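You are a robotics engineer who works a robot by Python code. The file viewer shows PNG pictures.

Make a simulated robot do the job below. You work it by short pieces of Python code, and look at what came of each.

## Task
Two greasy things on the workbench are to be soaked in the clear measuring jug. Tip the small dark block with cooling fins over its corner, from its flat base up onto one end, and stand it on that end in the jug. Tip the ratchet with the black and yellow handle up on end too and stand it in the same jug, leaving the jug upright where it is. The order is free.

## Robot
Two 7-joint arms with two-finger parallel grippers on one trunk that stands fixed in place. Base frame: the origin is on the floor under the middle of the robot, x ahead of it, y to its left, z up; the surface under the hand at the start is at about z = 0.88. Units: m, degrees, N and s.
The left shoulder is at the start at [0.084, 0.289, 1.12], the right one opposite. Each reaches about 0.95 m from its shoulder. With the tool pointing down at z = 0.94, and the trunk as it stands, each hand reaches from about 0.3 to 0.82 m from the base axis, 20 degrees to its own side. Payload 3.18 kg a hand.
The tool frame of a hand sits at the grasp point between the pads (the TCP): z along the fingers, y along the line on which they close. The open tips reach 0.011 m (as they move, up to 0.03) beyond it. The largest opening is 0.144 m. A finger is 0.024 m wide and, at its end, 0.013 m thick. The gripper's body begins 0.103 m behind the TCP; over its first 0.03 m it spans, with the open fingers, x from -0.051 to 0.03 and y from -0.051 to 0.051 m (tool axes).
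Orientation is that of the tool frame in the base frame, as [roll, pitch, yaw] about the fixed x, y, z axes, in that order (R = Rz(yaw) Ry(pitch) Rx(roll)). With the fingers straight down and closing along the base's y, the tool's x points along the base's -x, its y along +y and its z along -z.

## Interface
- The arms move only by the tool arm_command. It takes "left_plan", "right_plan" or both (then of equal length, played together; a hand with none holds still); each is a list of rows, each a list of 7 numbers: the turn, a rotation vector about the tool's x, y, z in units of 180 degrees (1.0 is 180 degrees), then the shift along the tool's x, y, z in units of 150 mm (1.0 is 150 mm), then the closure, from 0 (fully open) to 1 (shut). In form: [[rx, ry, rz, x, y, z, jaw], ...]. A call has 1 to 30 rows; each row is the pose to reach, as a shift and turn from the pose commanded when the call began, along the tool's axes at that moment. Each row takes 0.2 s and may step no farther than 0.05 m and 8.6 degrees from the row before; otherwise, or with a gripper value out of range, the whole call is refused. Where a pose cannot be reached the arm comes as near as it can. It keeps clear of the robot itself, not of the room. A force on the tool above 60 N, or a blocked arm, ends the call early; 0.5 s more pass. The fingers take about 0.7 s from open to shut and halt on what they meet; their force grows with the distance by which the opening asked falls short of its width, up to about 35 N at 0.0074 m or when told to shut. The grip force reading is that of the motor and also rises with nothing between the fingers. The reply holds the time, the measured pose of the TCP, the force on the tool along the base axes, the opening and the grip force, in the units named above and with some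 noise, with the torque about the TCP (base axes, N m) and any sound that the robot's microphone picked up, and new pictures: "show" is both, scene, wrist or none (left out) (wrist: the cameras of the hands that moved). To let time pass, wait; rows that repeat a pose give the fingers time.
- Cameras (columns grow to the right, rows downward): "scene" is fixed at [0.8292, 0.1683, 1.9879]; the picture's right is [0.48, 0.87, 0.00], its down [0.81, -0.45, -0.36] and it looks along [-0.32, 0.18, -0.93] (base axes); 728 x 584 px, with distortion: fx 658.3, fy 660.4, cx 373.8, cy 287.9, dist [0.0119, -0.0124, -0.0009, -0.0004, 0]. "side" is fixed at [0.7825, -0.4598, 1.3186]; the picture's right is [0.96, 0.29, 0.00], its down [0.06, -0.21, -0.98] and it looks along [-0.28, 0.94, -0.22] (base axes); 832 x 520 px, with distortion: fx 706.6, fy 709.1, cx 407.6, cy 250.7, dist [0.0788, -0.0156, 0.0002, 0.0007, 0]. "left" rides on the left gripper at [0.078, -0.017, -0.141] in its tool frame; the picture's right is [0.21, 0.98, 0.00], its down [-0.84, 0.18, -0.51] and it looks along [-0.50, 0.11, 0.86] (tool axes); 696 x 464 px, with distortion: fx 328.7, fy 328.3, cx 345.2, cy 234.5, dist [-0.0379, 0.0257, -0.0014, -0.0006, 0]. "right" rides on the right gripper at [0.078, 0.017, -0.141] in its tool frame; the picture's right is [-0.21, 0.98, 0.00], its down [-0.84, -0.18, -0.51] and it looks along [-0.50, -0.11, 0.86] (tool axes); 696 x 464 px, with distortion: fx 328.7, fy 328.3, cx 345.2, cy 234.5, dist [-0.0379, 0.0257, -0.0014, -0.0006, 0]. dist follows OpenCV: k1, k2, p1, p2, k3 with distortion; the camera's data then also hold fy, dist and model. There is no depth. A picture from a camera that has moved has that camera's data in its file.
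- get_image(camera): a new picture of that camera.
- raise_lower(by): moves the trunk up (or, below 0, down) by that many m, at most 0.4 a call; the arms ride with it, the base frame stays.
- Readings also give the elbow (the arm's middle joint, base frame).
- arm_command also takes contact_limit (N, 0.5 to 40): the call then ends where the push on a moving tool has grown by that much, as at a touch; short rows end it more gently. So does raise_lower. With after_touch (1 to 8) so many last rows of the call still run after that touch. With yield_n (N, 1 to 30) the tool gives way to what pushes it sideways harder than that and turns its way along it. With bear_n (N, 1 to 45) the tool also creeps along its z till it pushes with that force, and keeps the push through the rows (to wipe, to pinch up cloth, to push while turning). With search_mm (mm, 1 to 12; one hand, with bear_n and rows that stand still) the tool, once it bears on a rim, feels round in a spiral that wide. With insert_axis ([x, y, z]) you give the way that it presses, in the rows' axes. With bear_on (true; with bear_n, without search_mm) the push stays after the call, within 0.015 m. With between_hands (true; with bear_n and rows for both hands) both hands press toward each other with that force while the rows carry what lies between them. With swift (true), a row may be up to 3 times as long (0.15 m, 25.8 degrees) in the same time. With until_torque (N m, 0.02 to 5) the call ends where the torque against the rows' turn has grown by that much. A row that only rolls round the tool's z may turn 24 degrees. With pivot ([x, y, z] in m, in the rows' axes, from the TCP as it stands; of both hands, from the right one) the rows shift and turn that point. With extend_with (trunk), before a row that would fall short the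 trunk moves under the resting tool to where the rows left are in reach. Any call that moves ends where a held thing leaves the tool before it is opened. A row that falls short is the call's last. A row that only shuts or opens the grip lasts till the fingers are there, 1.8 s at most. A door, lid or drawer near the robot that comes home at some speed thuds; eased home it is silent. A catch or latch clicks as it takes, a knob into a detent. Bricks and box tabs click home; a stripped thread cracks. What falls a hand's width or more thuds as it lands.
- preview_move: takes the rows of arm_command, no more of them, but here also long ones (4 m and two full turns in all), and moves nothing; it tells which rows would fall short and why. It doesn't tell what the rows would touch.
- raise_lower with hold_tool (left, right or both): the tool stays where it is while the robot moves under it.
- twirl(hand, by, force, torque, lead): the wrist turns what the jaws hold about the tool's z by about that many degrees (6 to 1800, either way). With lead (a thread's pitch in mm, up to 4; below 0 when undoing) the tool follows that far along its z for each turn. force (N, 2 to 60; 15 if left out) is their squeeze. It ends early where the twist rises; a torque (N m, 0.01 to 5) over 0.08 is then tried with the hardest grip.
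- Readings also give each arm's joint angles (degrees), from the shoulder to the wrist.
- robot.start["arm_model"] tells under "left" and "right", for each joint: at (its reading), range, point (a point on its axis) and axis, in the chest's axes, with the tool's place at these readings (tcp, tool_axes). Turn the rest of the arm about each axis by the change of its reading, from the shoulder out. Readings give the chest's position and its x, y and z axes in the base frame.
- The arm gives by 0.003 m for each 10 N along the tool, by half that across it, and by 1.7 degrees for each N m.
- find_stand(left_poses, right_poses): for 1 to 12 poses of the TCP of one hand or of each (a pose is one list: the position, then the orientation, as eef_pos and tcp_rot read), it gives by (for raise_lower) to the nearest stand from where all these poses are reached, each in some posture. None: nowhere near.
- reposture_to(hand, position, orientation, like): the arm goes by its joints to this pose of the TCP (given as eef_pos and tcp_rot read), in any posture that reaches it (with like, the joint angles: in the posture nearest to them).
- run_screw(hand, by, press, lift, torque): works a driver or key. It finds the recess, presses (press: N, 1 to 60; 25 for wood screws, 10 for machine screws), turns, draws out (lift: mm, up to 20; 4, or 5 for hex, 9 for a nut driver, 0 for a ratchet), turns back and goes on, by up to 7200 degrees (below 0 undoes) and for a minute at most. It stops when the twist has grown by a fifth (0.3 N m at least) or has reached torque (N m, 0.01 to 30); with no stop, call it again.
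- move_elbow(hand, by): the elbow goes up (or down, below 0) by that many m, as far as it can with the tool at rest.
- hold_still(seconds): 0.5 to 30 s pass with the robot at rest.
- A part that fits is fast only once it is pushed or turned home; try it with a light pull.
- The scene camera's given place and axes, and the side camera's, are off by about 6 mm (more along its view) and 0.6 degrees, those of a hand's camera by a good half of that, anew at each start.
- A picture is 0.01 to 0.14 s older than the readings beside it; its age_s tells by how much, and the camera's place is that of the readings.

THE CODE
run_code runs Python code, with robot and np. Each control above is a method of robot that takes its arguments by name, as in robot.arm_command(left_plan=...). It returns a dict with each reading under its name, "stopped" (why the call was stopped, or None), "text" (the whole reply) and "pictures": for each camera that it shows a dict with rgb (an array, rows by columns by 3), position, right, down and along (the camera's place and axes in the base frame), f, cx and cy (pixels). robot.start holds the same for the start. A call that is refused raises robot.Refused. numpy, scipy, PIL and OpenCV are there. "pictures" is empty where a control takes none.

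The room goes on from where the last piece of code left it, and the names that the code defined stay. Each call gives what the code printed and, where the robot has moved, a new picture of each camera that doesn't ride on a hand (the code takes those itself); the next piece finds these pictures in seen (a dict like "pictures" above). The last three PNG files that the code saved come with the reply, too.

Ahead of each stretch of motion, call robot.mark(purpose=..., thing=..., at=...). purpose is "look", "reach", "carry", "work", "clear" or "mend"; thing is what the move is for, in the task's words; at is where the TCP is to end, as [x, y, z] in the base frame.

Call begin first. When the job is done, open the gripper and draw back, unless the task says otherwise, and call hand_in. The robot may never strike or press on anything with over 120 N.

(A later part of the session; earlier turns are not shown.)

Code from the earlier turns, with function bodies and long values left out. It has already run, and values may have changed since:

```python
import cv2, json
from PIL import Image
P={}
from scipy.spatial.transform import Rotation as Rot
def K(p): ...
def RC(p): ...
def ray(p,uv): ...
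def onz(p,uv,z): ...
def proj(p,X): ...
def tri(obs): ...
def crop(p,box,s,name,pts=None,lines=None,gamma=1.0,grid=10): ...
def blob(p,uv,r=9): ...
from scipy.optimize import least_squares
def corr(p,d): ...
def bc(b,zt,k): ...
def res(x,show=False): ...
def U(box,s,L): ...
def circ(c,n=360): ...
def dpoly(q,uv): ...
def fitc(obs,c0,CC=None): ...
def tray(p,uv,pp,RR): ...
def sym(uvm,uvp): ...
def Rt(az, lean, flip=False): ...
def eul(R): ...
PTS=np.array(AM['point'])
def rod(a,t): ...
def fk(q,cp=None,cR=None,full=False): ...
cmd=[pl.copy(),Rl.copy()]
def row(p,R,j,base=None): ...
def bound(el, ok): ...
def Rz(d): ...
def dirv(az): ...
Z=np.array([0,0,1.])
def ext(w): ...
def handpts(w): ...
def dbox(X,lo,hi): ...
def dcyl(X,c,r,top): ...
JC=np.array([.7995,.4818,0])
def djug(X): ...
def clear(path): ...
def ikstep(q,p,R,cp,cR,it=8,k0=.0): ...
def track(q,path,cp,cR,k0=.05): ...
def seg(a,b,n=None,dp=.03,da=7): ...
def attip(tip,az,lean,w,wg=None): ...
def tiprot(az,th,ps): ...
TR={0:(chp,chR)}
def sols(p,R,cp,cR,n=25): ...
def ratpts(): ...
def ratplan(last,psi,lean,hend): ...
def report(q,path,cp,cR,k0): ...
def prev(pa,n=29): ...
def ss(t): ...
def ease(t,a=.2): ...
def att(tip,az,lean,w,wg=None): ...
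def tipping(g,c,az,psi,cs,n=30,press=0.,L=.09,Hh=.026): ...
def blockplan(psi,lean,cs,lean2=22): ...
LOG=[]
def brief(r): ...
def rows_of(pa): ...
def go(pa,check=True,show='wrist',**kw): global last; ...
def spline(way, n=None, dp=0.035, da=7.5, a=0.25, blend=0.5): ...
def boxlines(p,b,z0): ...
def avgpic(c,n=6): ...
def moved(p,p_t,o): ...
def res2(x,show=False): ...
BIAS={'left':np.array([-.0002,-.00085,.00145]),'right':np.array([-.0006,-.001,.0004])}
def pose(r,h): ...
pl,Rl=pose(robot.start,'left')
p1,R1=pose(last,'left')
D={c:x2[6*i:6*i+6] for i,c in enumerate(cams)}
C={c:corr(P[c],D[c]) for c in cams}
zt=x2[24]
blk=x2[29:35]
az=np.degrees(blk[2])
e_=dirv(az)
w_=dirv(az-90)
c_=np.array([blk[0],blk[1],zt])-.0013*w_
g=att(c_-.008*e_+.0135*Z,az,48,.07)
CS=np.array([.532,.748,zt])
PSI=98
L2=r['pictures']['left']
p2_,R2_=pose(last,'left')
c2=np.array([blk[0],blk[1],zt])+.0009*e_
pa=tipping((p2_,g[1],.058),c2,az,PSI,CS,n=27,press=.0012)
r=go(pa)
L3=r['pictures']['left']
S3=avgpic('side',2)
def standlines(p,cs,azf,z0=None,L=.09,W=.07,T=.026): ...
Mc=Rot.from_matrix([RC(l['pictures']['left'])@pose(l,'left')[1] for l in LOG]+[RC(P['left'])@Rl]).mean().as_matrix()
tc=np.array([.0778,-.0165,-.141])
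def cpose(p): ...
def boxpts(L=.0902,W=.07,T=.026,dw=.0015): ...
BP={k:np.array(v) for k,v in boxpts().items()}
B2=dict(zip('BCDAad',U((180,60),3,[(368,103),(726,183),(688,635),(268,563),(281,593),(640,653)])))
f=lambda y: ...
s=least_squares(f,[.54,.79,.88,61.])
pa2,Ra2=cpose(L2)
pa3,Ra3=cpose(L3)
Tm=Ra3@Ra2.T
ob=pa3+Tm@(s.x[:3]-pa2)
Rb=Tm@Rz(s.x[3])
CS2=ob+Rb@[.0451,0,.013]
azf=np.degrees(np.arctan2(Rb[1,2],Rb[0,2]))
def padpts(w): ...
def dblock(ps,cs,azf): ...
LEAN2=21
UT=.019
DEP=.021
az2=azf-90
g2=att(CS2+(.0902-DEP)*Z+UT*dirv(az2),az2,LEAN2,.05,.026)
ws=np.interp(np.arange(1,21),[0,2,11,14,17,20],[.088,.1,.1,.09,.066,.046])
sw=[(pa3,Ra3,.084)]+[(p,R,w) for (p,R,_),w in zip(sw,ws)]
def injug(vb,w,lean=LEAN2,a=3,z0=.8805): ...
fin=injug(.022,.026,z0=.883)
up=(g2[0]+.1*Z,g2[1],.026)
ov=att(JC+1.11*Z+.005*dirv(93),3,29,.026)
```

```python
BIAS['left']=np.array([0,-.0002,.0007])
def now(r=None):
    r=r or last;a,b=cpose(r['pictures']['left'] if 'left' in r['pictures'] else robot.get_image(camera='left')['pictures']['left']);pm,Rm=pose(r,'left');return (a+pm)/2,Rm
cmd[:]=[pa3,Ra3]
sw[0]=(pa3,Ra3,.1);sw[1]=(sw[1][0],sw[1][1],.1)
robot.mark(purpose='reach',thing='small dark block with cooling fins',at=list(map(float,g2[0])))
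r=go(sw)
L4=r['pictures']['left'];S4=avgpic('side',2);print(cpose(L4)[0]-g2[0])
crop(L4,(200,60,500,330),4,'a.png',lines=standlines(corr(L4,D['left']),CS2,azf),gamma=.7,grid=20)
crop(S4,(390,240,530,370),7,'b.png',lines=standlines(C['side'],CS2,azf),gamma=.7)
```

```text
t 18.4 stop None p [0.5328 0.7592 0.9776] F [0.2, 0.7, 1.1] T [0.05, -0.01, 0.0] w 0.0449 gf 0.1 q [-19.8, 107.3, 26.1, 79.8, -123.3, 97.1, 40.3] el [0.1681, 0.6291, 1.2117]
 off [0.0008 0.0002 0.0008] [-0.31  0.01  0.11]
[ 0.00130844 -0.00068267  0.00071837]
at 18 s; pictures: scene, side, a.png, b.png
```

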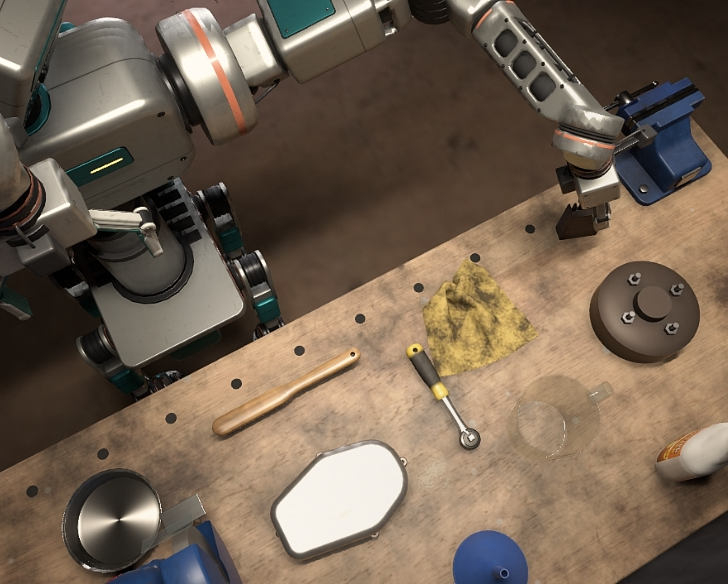

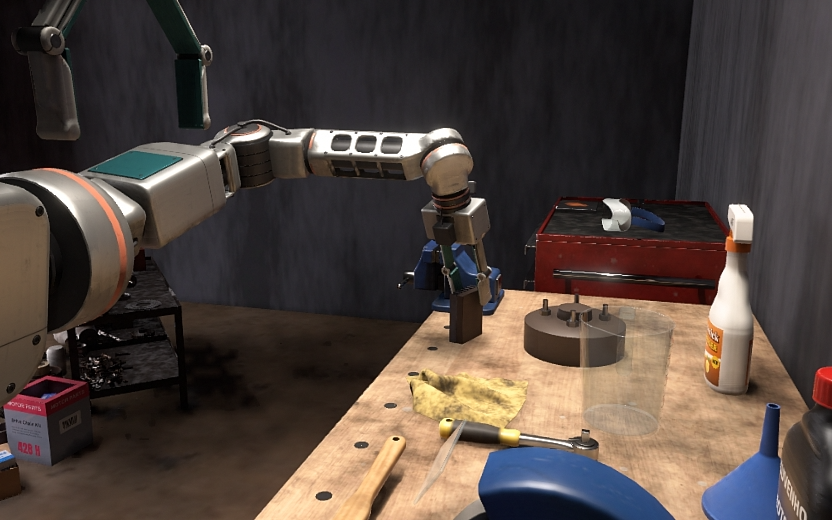

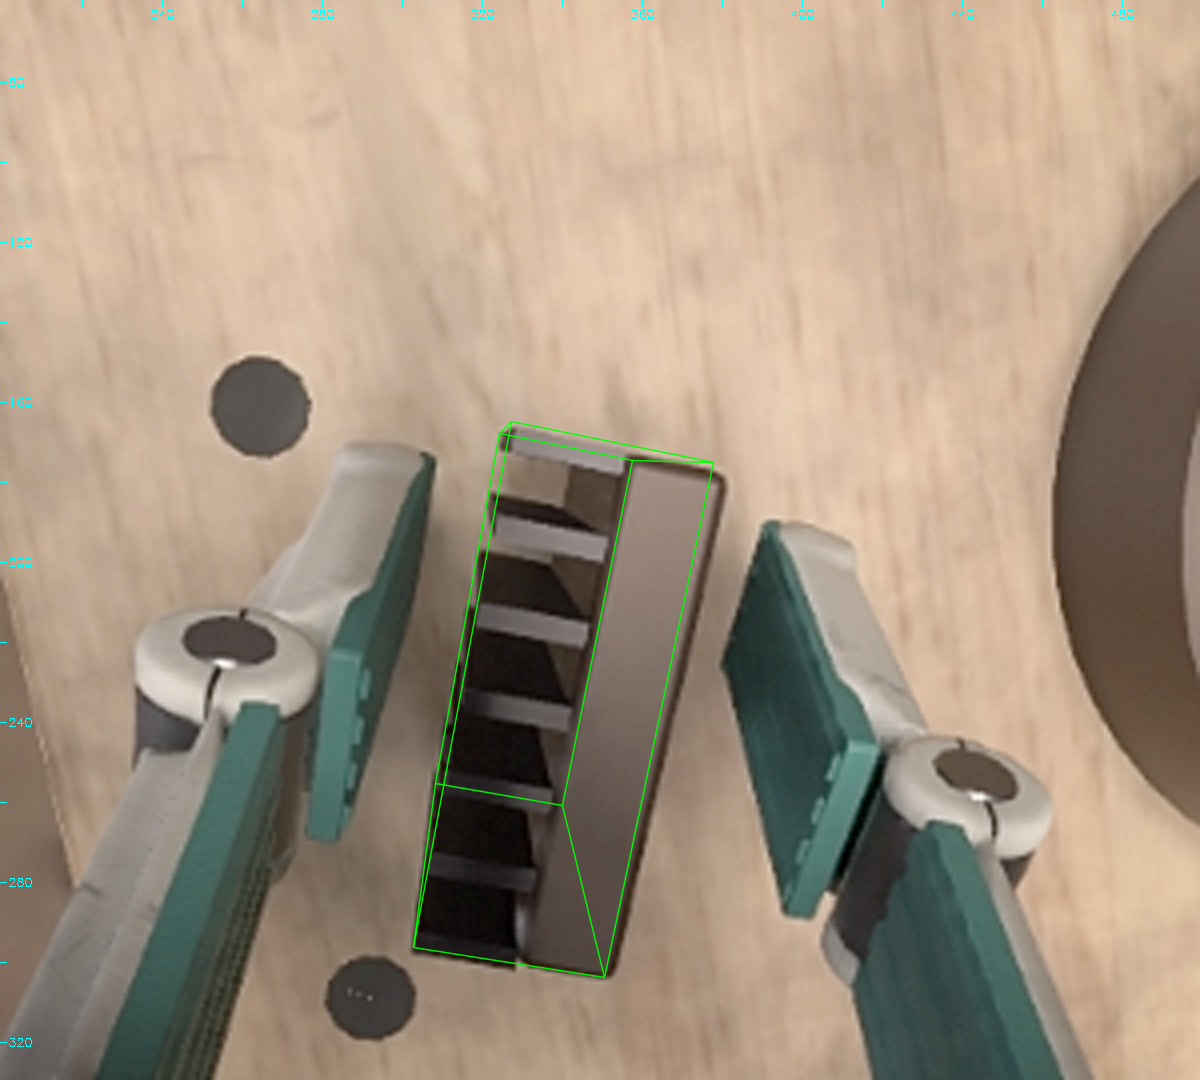

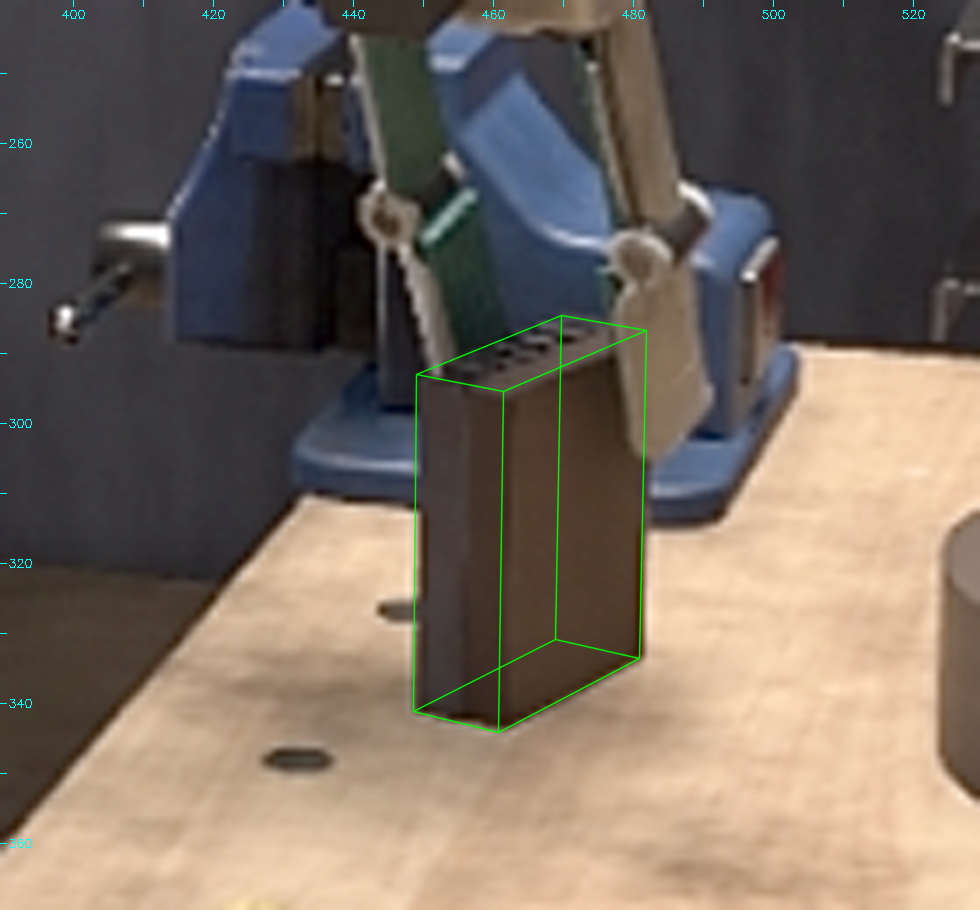

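```python
zt=.8805;JC=np.array([.7997,.4814,0]);ZR=1.025
def djug(X):
    r=np.linalg.norm(X[:,:2]-JC[:2],axis=1);z=np.clip(X[:,2],.883,ZR);rw=.0487+(z-.883)/.142*.0098
    return min((np.hypot(r-rw,X[:,2]-z)-.0012).min(),dbox(X,[.787,.54,.93],[.813,.582,1.022]))
p4,R4=now();cmd[:]=[p4,R4]
CS3=CS2-.0008*dirv(az2)-.0008*dirv(azf)
def hold(b,a,tilt,w=.012):
    T=Rz(a)@Rot.from_euler('y',-tilt,degrees=True).as_matrix()@Rz(-az2)
    return (np.array(b,float)+T@(p4-CS3),T@R4,w)
BX=np.array([CS3+a*dirv(az2)+b*dirv(azf)+z*Z for a in np.linspace(-.035,.035,5) for b in(-.013,.013) for z in np.linspace(0,.09,10)]);BXt=(BX-p4)@R4
way=[(p4,R4,.012),hold(CS3+[0,-.005,.07],az2-3,1),hold([.62,.63,1.05],38,6),hold([.72,.54,1.06],15,8),hold(JC+.004*dirv(93)-.002*dirv(3)+1.052*Z,3,8)]
pa=spline(way,dp=.03,da=6,blend=1.5);print(len(pa))
print(np.round([djug(BXt@R.T+p) for p,R,w in pa],3),min(dcyl(BXt@R.T+p,[.722,.748],.09,.97) for p,R,w in pa),clear([(p,R,.026) for p,R,w in pa]))
print(prev(pa+seg(pa[-1],hold(JC+.009*dirv(93)+.88*Z,3,0))))
r=go([(p4,R4,.012)])
assert .02<r['left_gripper_width']<.03
L5=r['pictures']['left']
robot.mark(purpose='carry',thing='small dark block with cooling fins',at=list(map(float,hold(JC+.009*dirv(93)+.884*Z,3,0)[0])))
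r=go(pa)
L6=avgpic('left',4);S6=avgpic('side',4);SC6=avgpic('scene',4)
jr=np.r_[JC[:2],ZR,.0595];jb=np.r_[JC[:2],.884,.0495]
crop(L5,(200,100,500,370),3,'c.png',gamma=.8,grid=20)
crop(L6,(200,100,500,370),4,'a.png',lines=[proj(corr(L6,D['left']),circ(c,60)) for c in(jr,jb)],grid=20)
crop(S6,(540,170,720,450),4,'b.png',gamma=.8,grid=20)
```

```text
22
[0.288 0.288 0.288 0.287 0.279 0.265 0.249 0.228 0.203 0.177 0.151 0.126 0.103 0.08  0.055 0.037 0.031 0.027 0.023 0.023 0.026 0.027] 0.04480392351032325 {'vise': np.float64(0.1084), 'drum': np.float64(0.0724), 'jug': np.float64(0.0944), 'bottle': np.float64(0.142), 'benchF': np.float64(0.068), 'benchB': np.float64(0.1786)}
every row is in reach
t 18.9 stop None p [0.5328 0.7592 0.9779] F [0.0, -1.2, 0.4] T [0.02, 0.03, -0.01] w 0.028 gf 35.4 q [-19.8, 107.4, 26.1, 79.8, -123.4, 97.1, 40.2] el [0.1681, 0.6291, 1.2117]
 off [-0.0003  0.0004  0.0003] [0.03 0.09 0.04]
t 21.3 stop stopped in row 9 (left hand): the held thing left the tool; the commanded pose is now the measured one p [0.5792 0.6862 1.0998] F [-0.8, -0.1, -0.4] T [0.04, -0.04, 0.01] w 0.0126 gf 0.0 q [-15.0, 116.0, 31.9, 81.3, -119.1, 101.6, 25.1] el [0.1805, 0.6076, 1.2671]
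 off [-0.2138  0.2012 -0.0498] [-2.18  3.63 48.5 ]
at 21 s; pictures: scene, side, c.png, a.png, b.png
```

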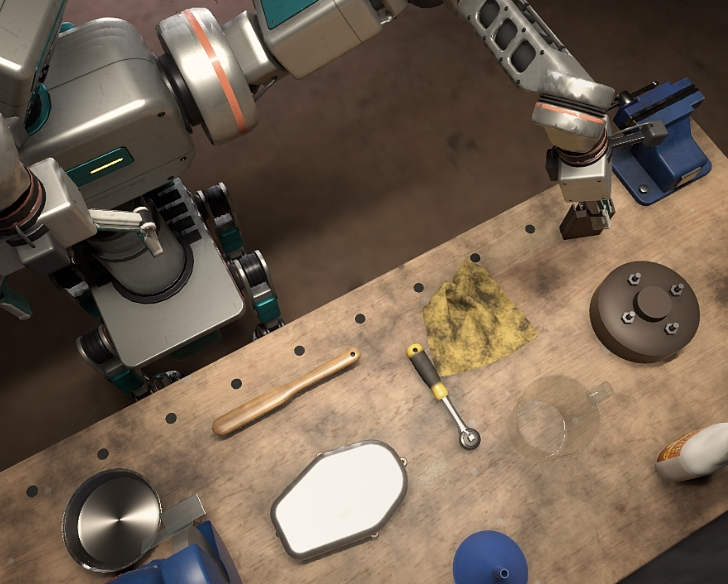

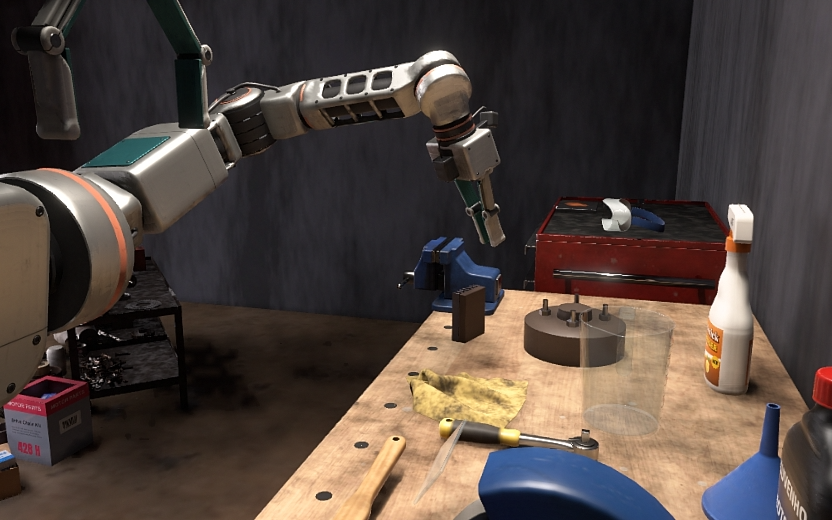

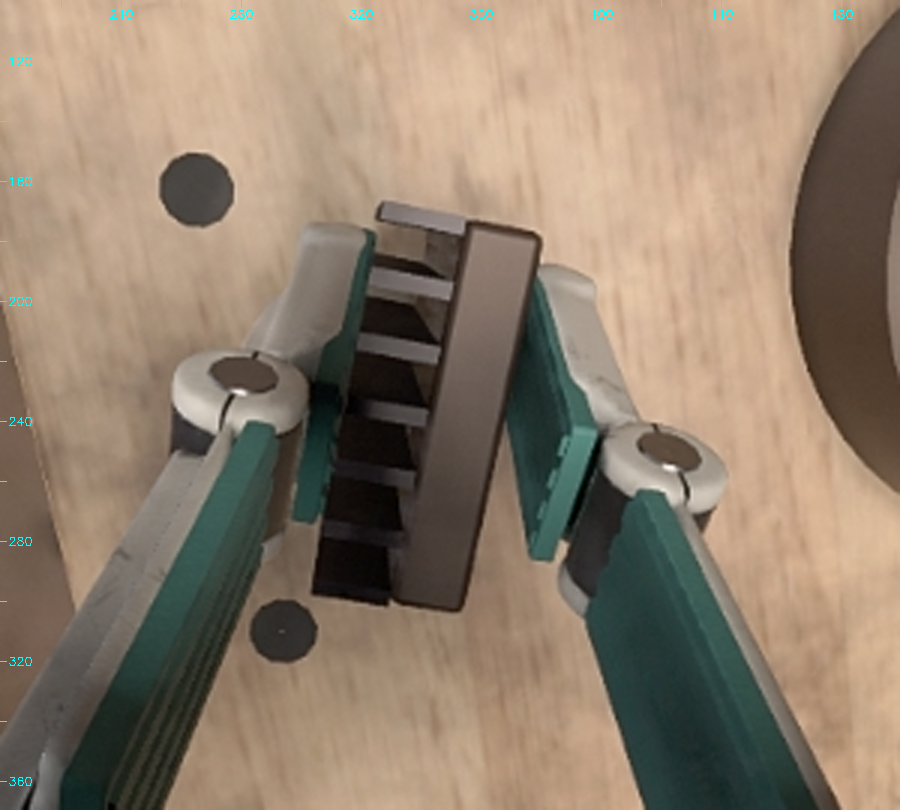

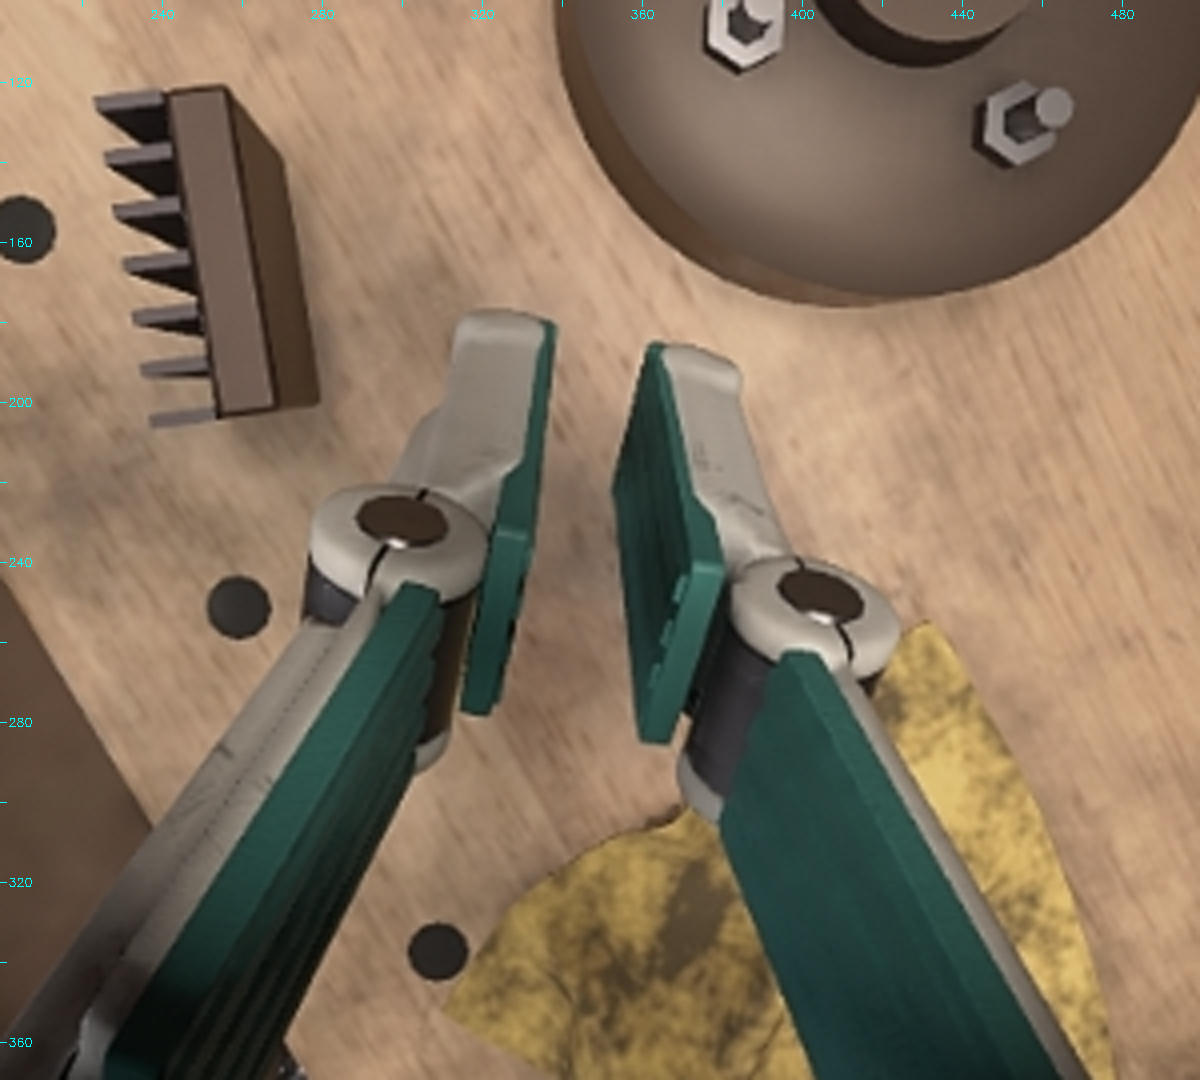

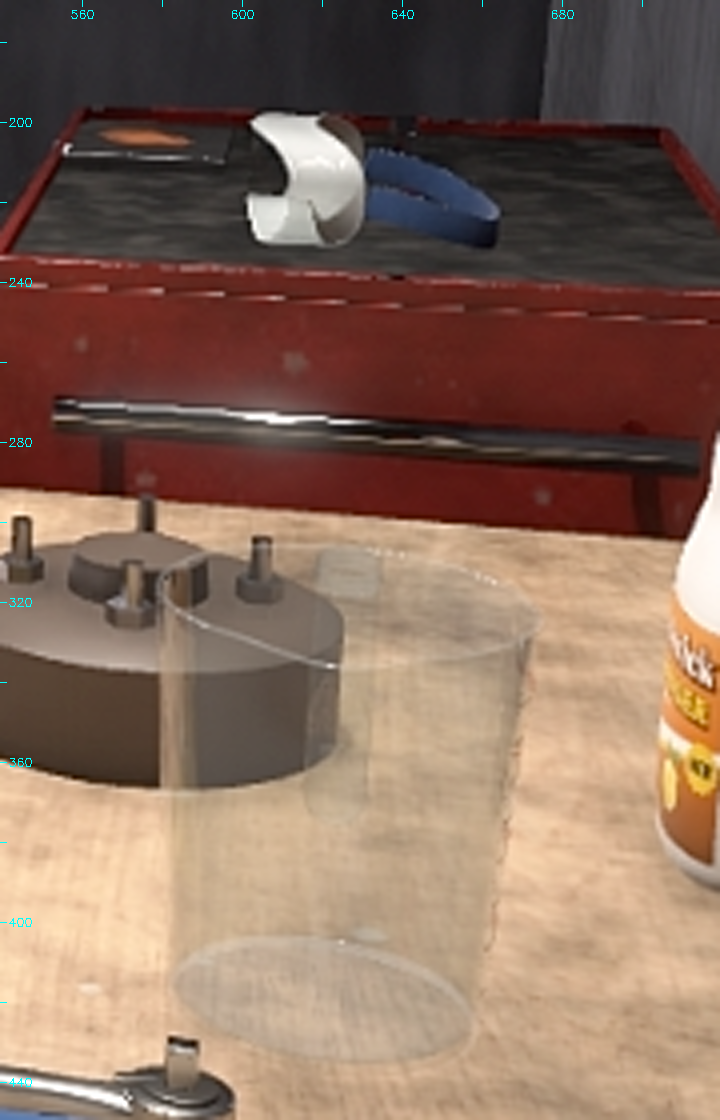

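```python
print(LOG[-1]['text'].split('left_eef')[0])
def sp(y,k,T=None):
    # standing block: x,y,azf,T ; k=(u sign, f sign, top)
    return np.array([y[0],y[1],zt+.0902*k[2]])+k[0]*(.035 if k[1]>0 else .0343)*dirv(y[2]-90)+k[1]*y[3]/2*dirv(y[2])
o6=dict(zip([(1,1,1),(1,-1,1),(-1,-1,1),(-1,1,1),(1,-1,0),(-1,-1,0)],U((200,100),4,[(93,97),(229,84),(277,412),(151,428),(285,160),(321,404)])))
o4=dict(zip([(1,1,1),(1,-1,1),(-1,-1,1),(-1,1,1)],U((200,60),4,[(500,434),(729,478),(615,981),(411,952)])))
for L,o in((L4,o4),(L6,o6)):
    s=least_squares(lambda y:np.concatenate([proj(corr(L,D['left']),sp(y,k))[0]-uv for k,uv in o.items()]),[.53,.75,160,.027],x_scale=[.01,.01,10,.01]);print(s.x.round(4),s.fun.round(1))
y6=s.x
crop(S6,(420,270,520,360),9,'b.png',lines=standlines(C['side'],[y6[0],y6[1],zt],y6[2],T=y6[3]),gamma=.7)
crop(SC6,(535,180,630,255),9,'c.png',lines=standlines(C['scene'],[y6[0],y6[1],zt],y6[2],T=y6[3]),gamma=.7)
# finger outline in tool frame from this picture (opening 0.0126)
pa6,Ra6=cpose(L6)
def onx(L,uv,xx):
    p_,R_=cpose(L);o,d=tray(corr(L,D['left']),uv,p_,R_);return (o+d*(xx-o[0])/d[0]).round(4)
for n,uv,xx in[('tipL',(557,322),.0118),('tipR',(648,343),.0118),('tipoutL',(458,318),.012),('capL',(402,520),.0145),('capR',(820,597),.0145),('knL',(308,528),.0125),('knR',(900,632),.0125),('linkL',(300,625),.007),('linkL2',(150,828),.007),('linkR',(862,692),.007),('linkR2',(1000,930),.007)]:
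    print(n,onx(L6,U((200,100),4,[uv])[0],xx))
crop(L6,(0,0,696,464),2,'a.png',gamma=.8,grid=20)
```

```text
time: 21.3

[  0.5295   0.7499 160.2846   0.0286] [ 0.9 -1.4 -1.   0.2  0.9  0.5 -0.8  0.9]
[  0.5346   0.7556 159.6196   0.0276] [ 0.4 -0.1 -0.1  0.3  0.3 -0.3 -0.4  0.6 -0.2 -0.5 -0.1  0. ]
tipL [ 0.0118 -0.0066  0.027 ]
tipR [0.0118 0.006  0.0259]
tipoutL [ 0.012  -0.0197  0.021 ]
capL [ 0.0145 -0.0207 -0.0363]
capR [ 0.0145  0.0194 -0.0366]
knL [ 0.0125 -0.0289 -0.0374]
knR [ 0.0125  0.028  -0.0371]
linkL [ 0.007  -0.0277 -0.0448]
linkL2 [ 0.007  -0.0334 -0.0719]
linkR [ 0.007   0.0253 -0.0402]
linkR2 [ 0.007   0.0312 -0.0691]
at 21 s; pictures: b.png, c.png, a.png
```

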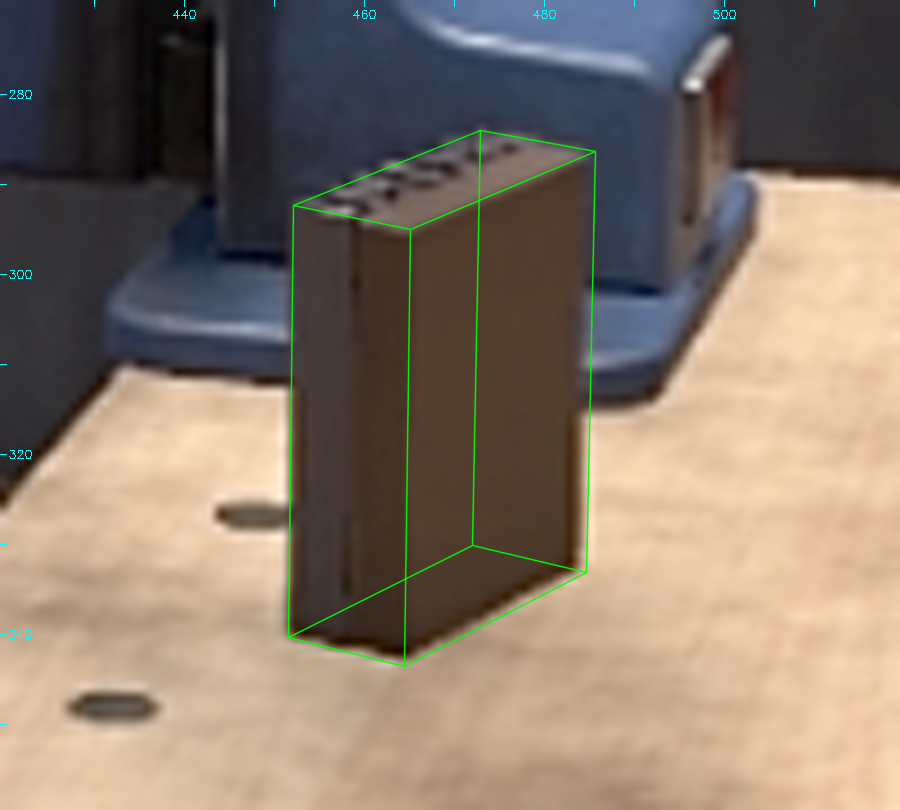

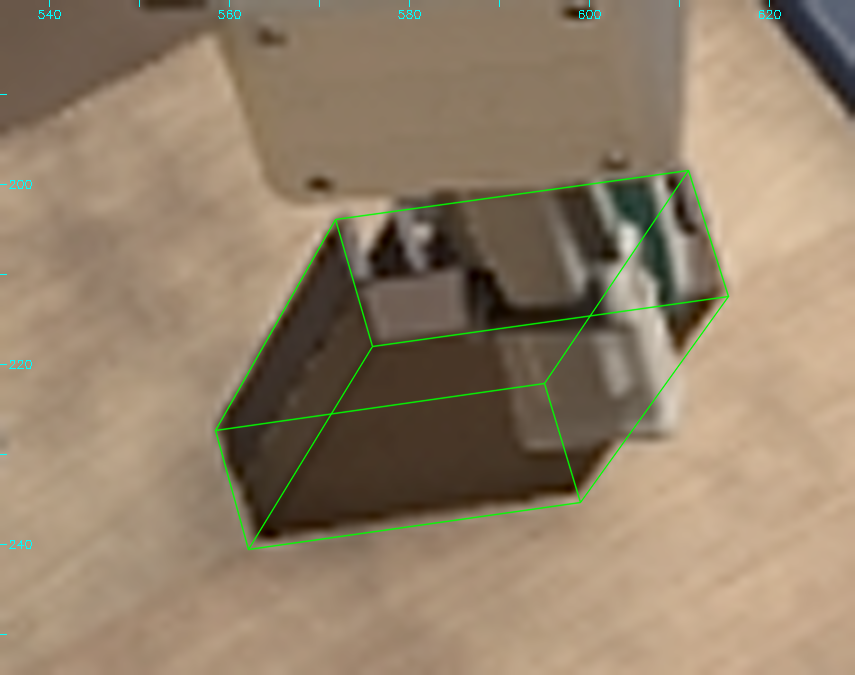

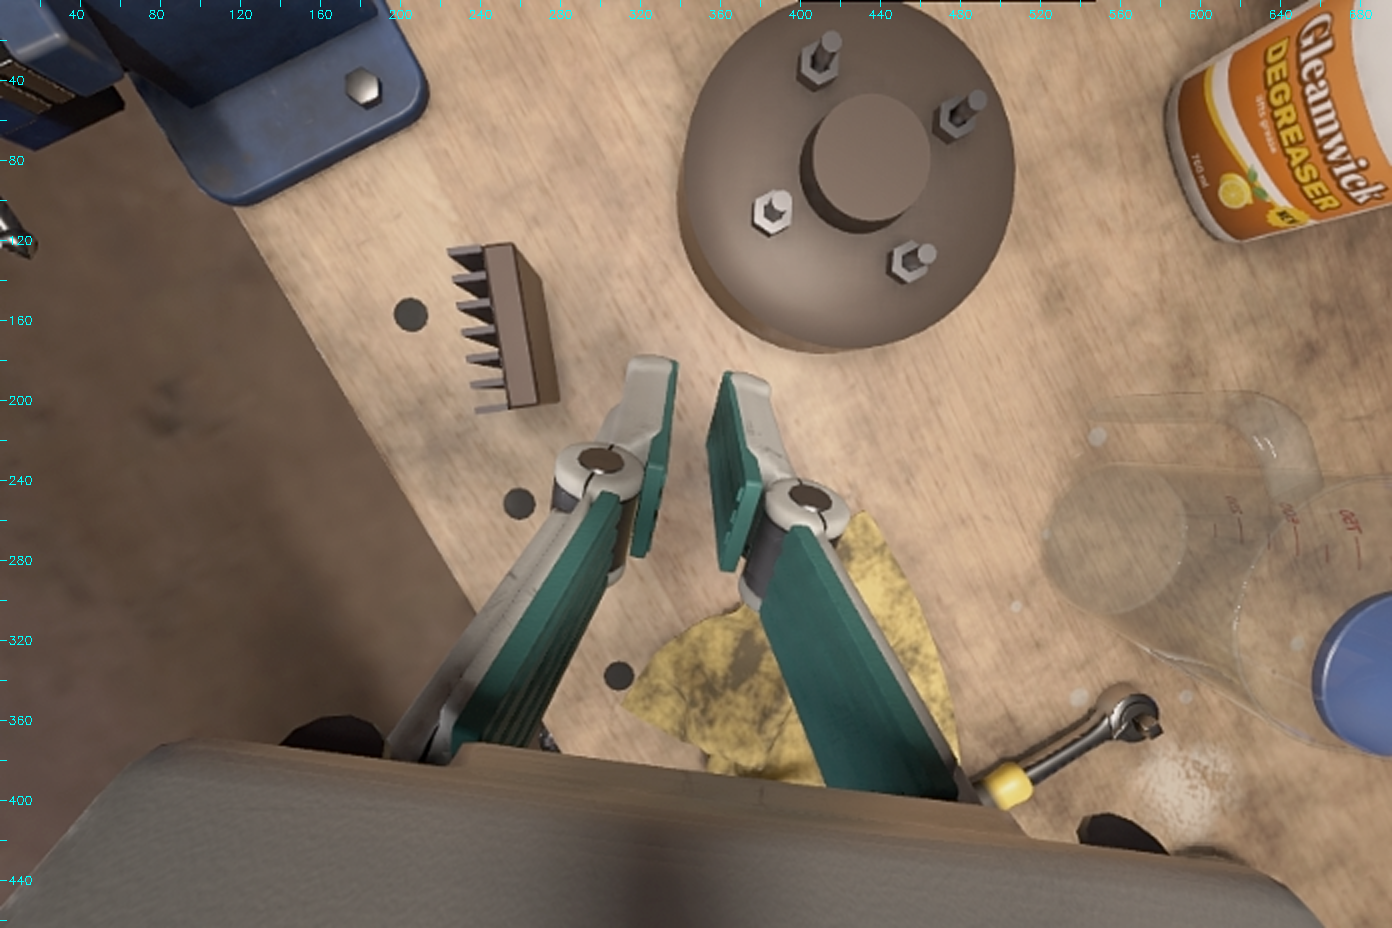

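```python
def ext(w): return .0278-(.1-np.sqrt(.1**2-(w/2+.0137-.032)**2))
def handpts(w):
    e=ext(w);F=[];B=[]
    for s in(-1,1):
        for sx in(-1,1):
            for z,t,hw in[(0,0,.012),(0,.013,.012),(.025,.016,.012),(.05,.018,.012),(.056,.02,.0145),(.063,.0228,.0145),(.07,.02,.0145)]: F.append([sx*hw,s*(w/2+t),e-z])
            for f in np.arange(.1,.75,.05):
                F.append([sx*.008,s*((w/2+.02)*(1-f)+f*.044),(e-.063)*(1-f)+f*-.13])
                F.append([sx*.012,s*((w/2+.015)*(1-f)+f*.039),(e-.063)*(1-f)+f*-.13])
    for z in(-.103,-.135,-.17):
        for x_ in(-.051,-.03,0,.03):
            for y in(-.053,-.03,0,.03,.053):B.append([x_,y,z])
    for d in np.array(np.meshgrid([-1,1],[-1,1],[-1,1])).reshape(3,-1).T: B.append(np.array([.085,-.018,-.152])+.02*d)
    for z in(-.2,-.25,-.3):
        for a in range(8):B.append([.055*np.cos(a*.785),.055*np.sin(a*.785),z])
    return np.array(F),np.array(B)
def hold0(b,a,tilt,lean,dep,uc,w=.028):
    tipl=np.array([uc+dep/2*np.tan(np.radians(lean)),0,.0902-dep]);T=Rz(a)@Rot.from_euler('y',-tilt,degrees=True).as_matrix()
    return att(np.array(b)+T@tipl,a,lean+tilt,w,.028)
qn=np.array(last['left_joint angles']);pn,Rn=now()
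for lean in(10,13,16,19):
    print('lean',lean,[(vb,float(clear([hold0(JC+.884*Z+(vb-.014)*dirv(93)+.002*dirv(3),3,0,lean,.042,.002,.033)])['jug'])) for vb in(.018,.021,.024)])
    for by in(0,-.05,-.1):
        cp,cR=TR[by];sh=cp+cR@PTS[1]
        ws=[(pn,Rn,.028),hold0([.5346,.7556,.95],70,0,lean,.042,.002),hold0([.5346,.7556,zt],70,0,lean,.042,.002),hold0([.5346,.75,.97],67,1,lean,.042,.002),hold0([.64,.61,1.05],35,4,lean,.042,.002),hold0(JC+1.045*Z,3,25-lean,lean,.042,.002),hold0(JC+.884*Z+.009*dirv(93)+.002*dirv(3),3,0,lean,.042,.002)]
        pa=sum([seg(a,b) for a,b in zip(ws[:-1],ws[1:])],[])
        q,_=ikstep(qn,pn,Rn,cp,cR,30)
        Q,E,EL,mg,ec=report(q,pa,cp,cR,.1)
        print('   ',by,np.round([np.linalg.norm(p-.251*R[:,2]-sh) for p,R,w in ws],3),E.max().round(4),mg.round(0),Q[-1].round(0))
```

```text
lean 10 [(0.018, 0.0083), (0.021, 0.0055), (0.024, 0.0027)]
    0 [0.573 0.629 0.616 0.625 0.629 0.66  0.709] 0.0911 [  1.   0.  92.  25.  47.  59. 141.] [-65. 147.  55.  28. -88.  95. -30.]
    -0.05 [0.572 0.623 0.604 0.62  0.628 0.653 0.688] 0.0411 [ 12.   0.  94.  32.  44.  50. 143.] [-54. 147.  53.  34. -90.  99. -29.]
    -0.1 [0.576 0.623 0.597 0.621 0.632 0.65  0.672] 0.0 [ 26.   2.  96.  42.  42.  42. 145.] [-40. 145.  51.  44. -92. 103. -27.]
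lean 13 [(0.018, 0.0074), (0.021, 0.0047), (0.024, 0.0019)]
    0 [0.573 0.617 0.604 0.612 0.616 0.663 0.696] 0.078 [  1.   0.  92.  27.  46.  60. 137.] [-65. 147.  55.  29. -87.  91. -28.]
    -0.05 [0.572 0.611 0.592 0.608 0.615 0.656 0.675] 0.0 [ 15.   1.  94.  40.  43.  51. 142.] [-51. 146.  53.  42. -89.  93. -23.]
    -0.1 [0.576 0.61  0.585 0.609 0.619 0.654 0.659] 0.0 [ 28.   5.  95.  49.  41.  43. 149.] [-38. 142.  52.  51. -92.  97. -21.]
lean 16 [(0.018, 0.0066), (0.021, 0.0038), (0.024, 0.0011)]
    0 [0.573 0.605 0.592 0.6   0.602 0.667 0.683] 0.0186 [  3.   0.  94.  36.  45.  62. 134.] [-63. 147.  53.  38. -85.  84. -21.]
    -0.05 [0.572 0.599 0.579 0.595 0.601 0.659 0.662] 0.0 [ 17.   3.  94.  47.  42.  53. 139.] [-49. 143.  53.  49. -89.  87. -17.]
    -0.1 [0.576 0.598 0.572 0.596 0.606 0.657 0.646] 0.0 [ 29.   4.  95.  50.  38.  44. 146.] [-37. 139.  52.  57. -92.  93. -16.]
lean 19 [(0.018, 0.0049), (0.021, 0.0024), (0.024, -0.0002)]
    0 [0.573 0.593 0.58  0.587 0.589 0.67  0.67 ] 0.0 [  6.   1.  94.  43.  44.  62. 130.] [-60. 145.  53.  45. -85.  78. -15.]
    -0.05 [0.572 0.586 0.567 0.583 0.588 0.663 0.649] 0.0 [ 18.   3.  94.  47.  39.  53. 137.] [-48. 140.  53.  55. -90.  82. -12.]
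    -0.1 [0.576 0.585 0.56  0.584 0.593 0.66  0.633] 0.0 [ 31.   3.  95.  49.  35.  45. 143.] [-35. 137.  52.  62. -93.  88. -12.]
at 21 s; pictures: none, as the robot has not moved
```

```python
LEAN2=15;DEP=.042;UC=.002
CS2=np.array([.5343,.7556,zt]);azf=159.6;az2=azf-90
g2=hold0(CS2,az2,0,LEAN2,DEP,UC,.046)
robot.mark(purpose='mend',thing='small dark block with cooling fins',at=list(map(float,g2[0])))
r=robot.raise_lower(by=-.06);last=r;brief(r);print(r['chest position'],r['chest axes'],r['right_eef_pos'])
cp=np.array(r['chest position']);cR=np.array(r['chest axes']).T
pn,Rn=now();cmd[:]=[pn,Rn]
ab=hold0(CS2+.068*Z-.012*dirv(az2),az2,1,LEAN2,DEP,UC,.06)
pa=spline([(pn,Rn,.06),ab,g2],dp=.02,da=4,blend=1.2)
pa[0]=(pa[0][0],pa[0][1],.035)
def dblock(ps,cs,azf):
    M=np.array([dirv(azf),dirv(azf-90),Z]);return [round(1e3*dbox((np.r_[padpts(w),handpts(w)[0]]@R.T+p-cs)@M.T,[-.014,-.035,0],[.014,.035,.09]),1) for p,R,w in ps]
db=np.array(dblock(pa,CS2,azf));print(db,clear(pa))
if db.min()>7:
    r=go(pa)
    L7=r['pictures']['left'];S7=avgpic('side',2)
    crop(L7,(200,100,500,370),4,'a.png',lines=standlines(corr(L7,D['left']),CS2,azf,T=.028),gamma=.7,grid=20)
    crop(S7,(390,240,530,370),7,'b.png',gamma=.7)
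```

```text
t 22.8 stop None p [0.5767 0.6863 1.0396] F [0.1, 0.2, -1.3] T [-0.03, -0.01, 0.02] w 0.0126 gf 0.0 q [13.6, 126.7, 2.0, 88.3, -97.6, 84.5, 31.0] el [0.1731, 0.5787, 1.2681]
[0.1012, -0.001, 1.0634] [[0.9409, 0.0001, -0.3388], [-0.0001, 1.0, 0.0], [0.3388, 0.0, 0.9409]] [0.4169, 0.0178, 1.238]
[43.8 37.8 35.1 31.9 28.  21.2 13.7 11.2 11.8 10.3  9.3  9. ] {'vise': np.float64(0.0982), 'drum': np.float64(0.0587), 'jug': np.float64(0.1965), 'bottle': np.float64(0.2838), 'benchF': np.float64(0.0451), 'benchB': np.float64(0.1613)}
t 25.7 stop None p [0.5346 0.756  0.955 ] F [-1.0, -0.8, 0.2] T [-0.01, 0.03, -0.03] w 0.0451 gf 0.0 q [7.7, 121.2, -3.7, 78.5, -94.8, 87.1, 35.2] el [0.1889, 0.6012, 1.2342]
 off [ 0.0001 -0.0002  0.0002] [-0. -0. -0.]
at 26 s; pictures: scene, side, a.png, b.png
```

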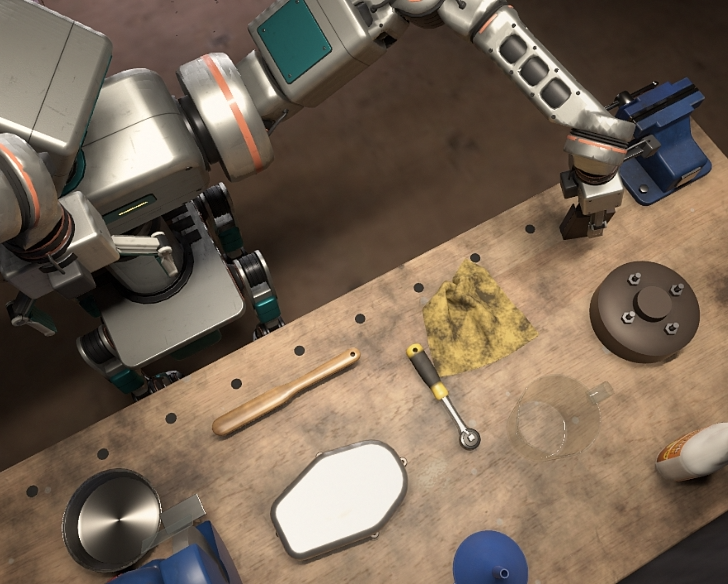

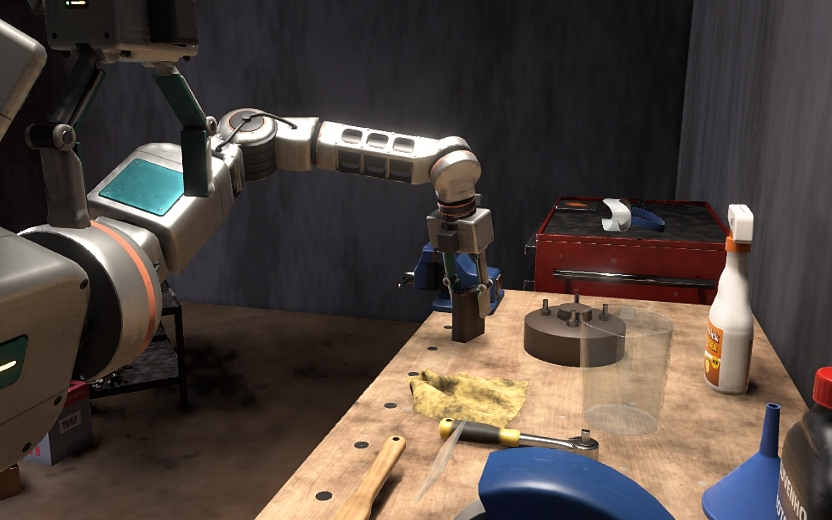

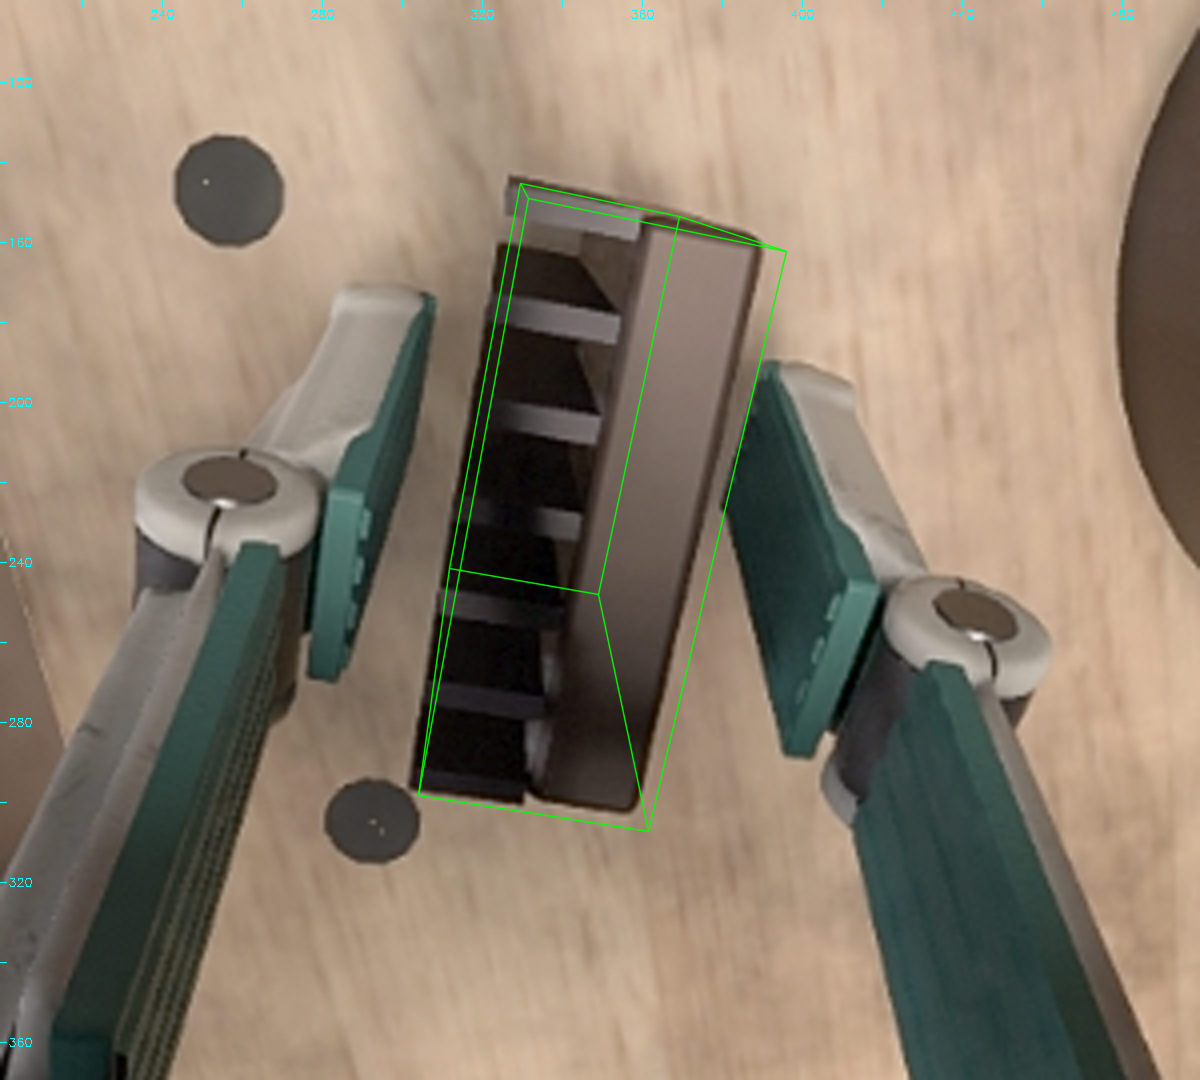

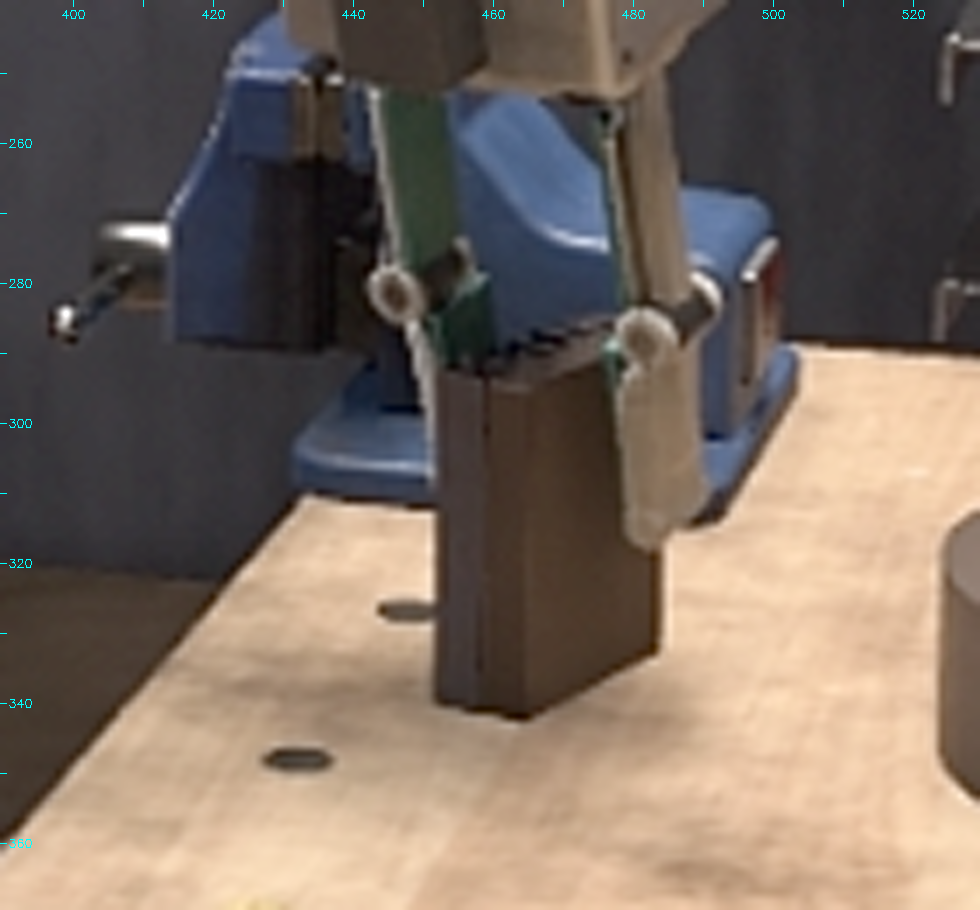

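```python
p4,R4=now();cmd[:]=[p4,R4]
r=go([(p4,R4,0.)]);L8=r['pictures']['left']
pa=[(p4+d*Z,R4,0.) for d in(.002,.005,.008,.010)]
r=go(pa);L9=r['pictures']['left'];S9=avgpic('side',2)
Image.fromarray(cv2.resize(np.hstack([L8['rgb'][120:330,250:450],L9['rgb'][120:330,250:450]]),None,fx=4,fy=4,interpolation=cv2.INTER_CUBIC)).save('a.png')
crop(S9,(390,240,530,370),7,'b.png',gamma=.7)
```

```text
t 26.5 stop None p [0.5345 0.756  0.955 ] F [0.6, 0.2, 0.5] T [0.04, -0.04, 0.02] w 0.028 gf 34.1 q [7.8, 121.2, -3.7, 78.6, -94.9, 87.1, 35.2] el [0.1889, 0.6012, 1.2342]
 off [-0.0001 -0.0001 -0.0003] [0. 0. 0.]
t 27.8 stop None p [0.5348 0.7557 0.9642] F [0.1, -0.5, -2.9] T [-0.02, 0.03, 0.03] w 0.028 gf 35.6 q [7.8, 122.0, -3.5, 77.6, -94.2, 88.0, 34.0] el [0.1927, 0.5976, 1.2359]
 off [ 0.0002 -0.0004 -0.0011] [0. 0. 0.]
at 28 s; pictures: scene, side, a.png, b.png
```

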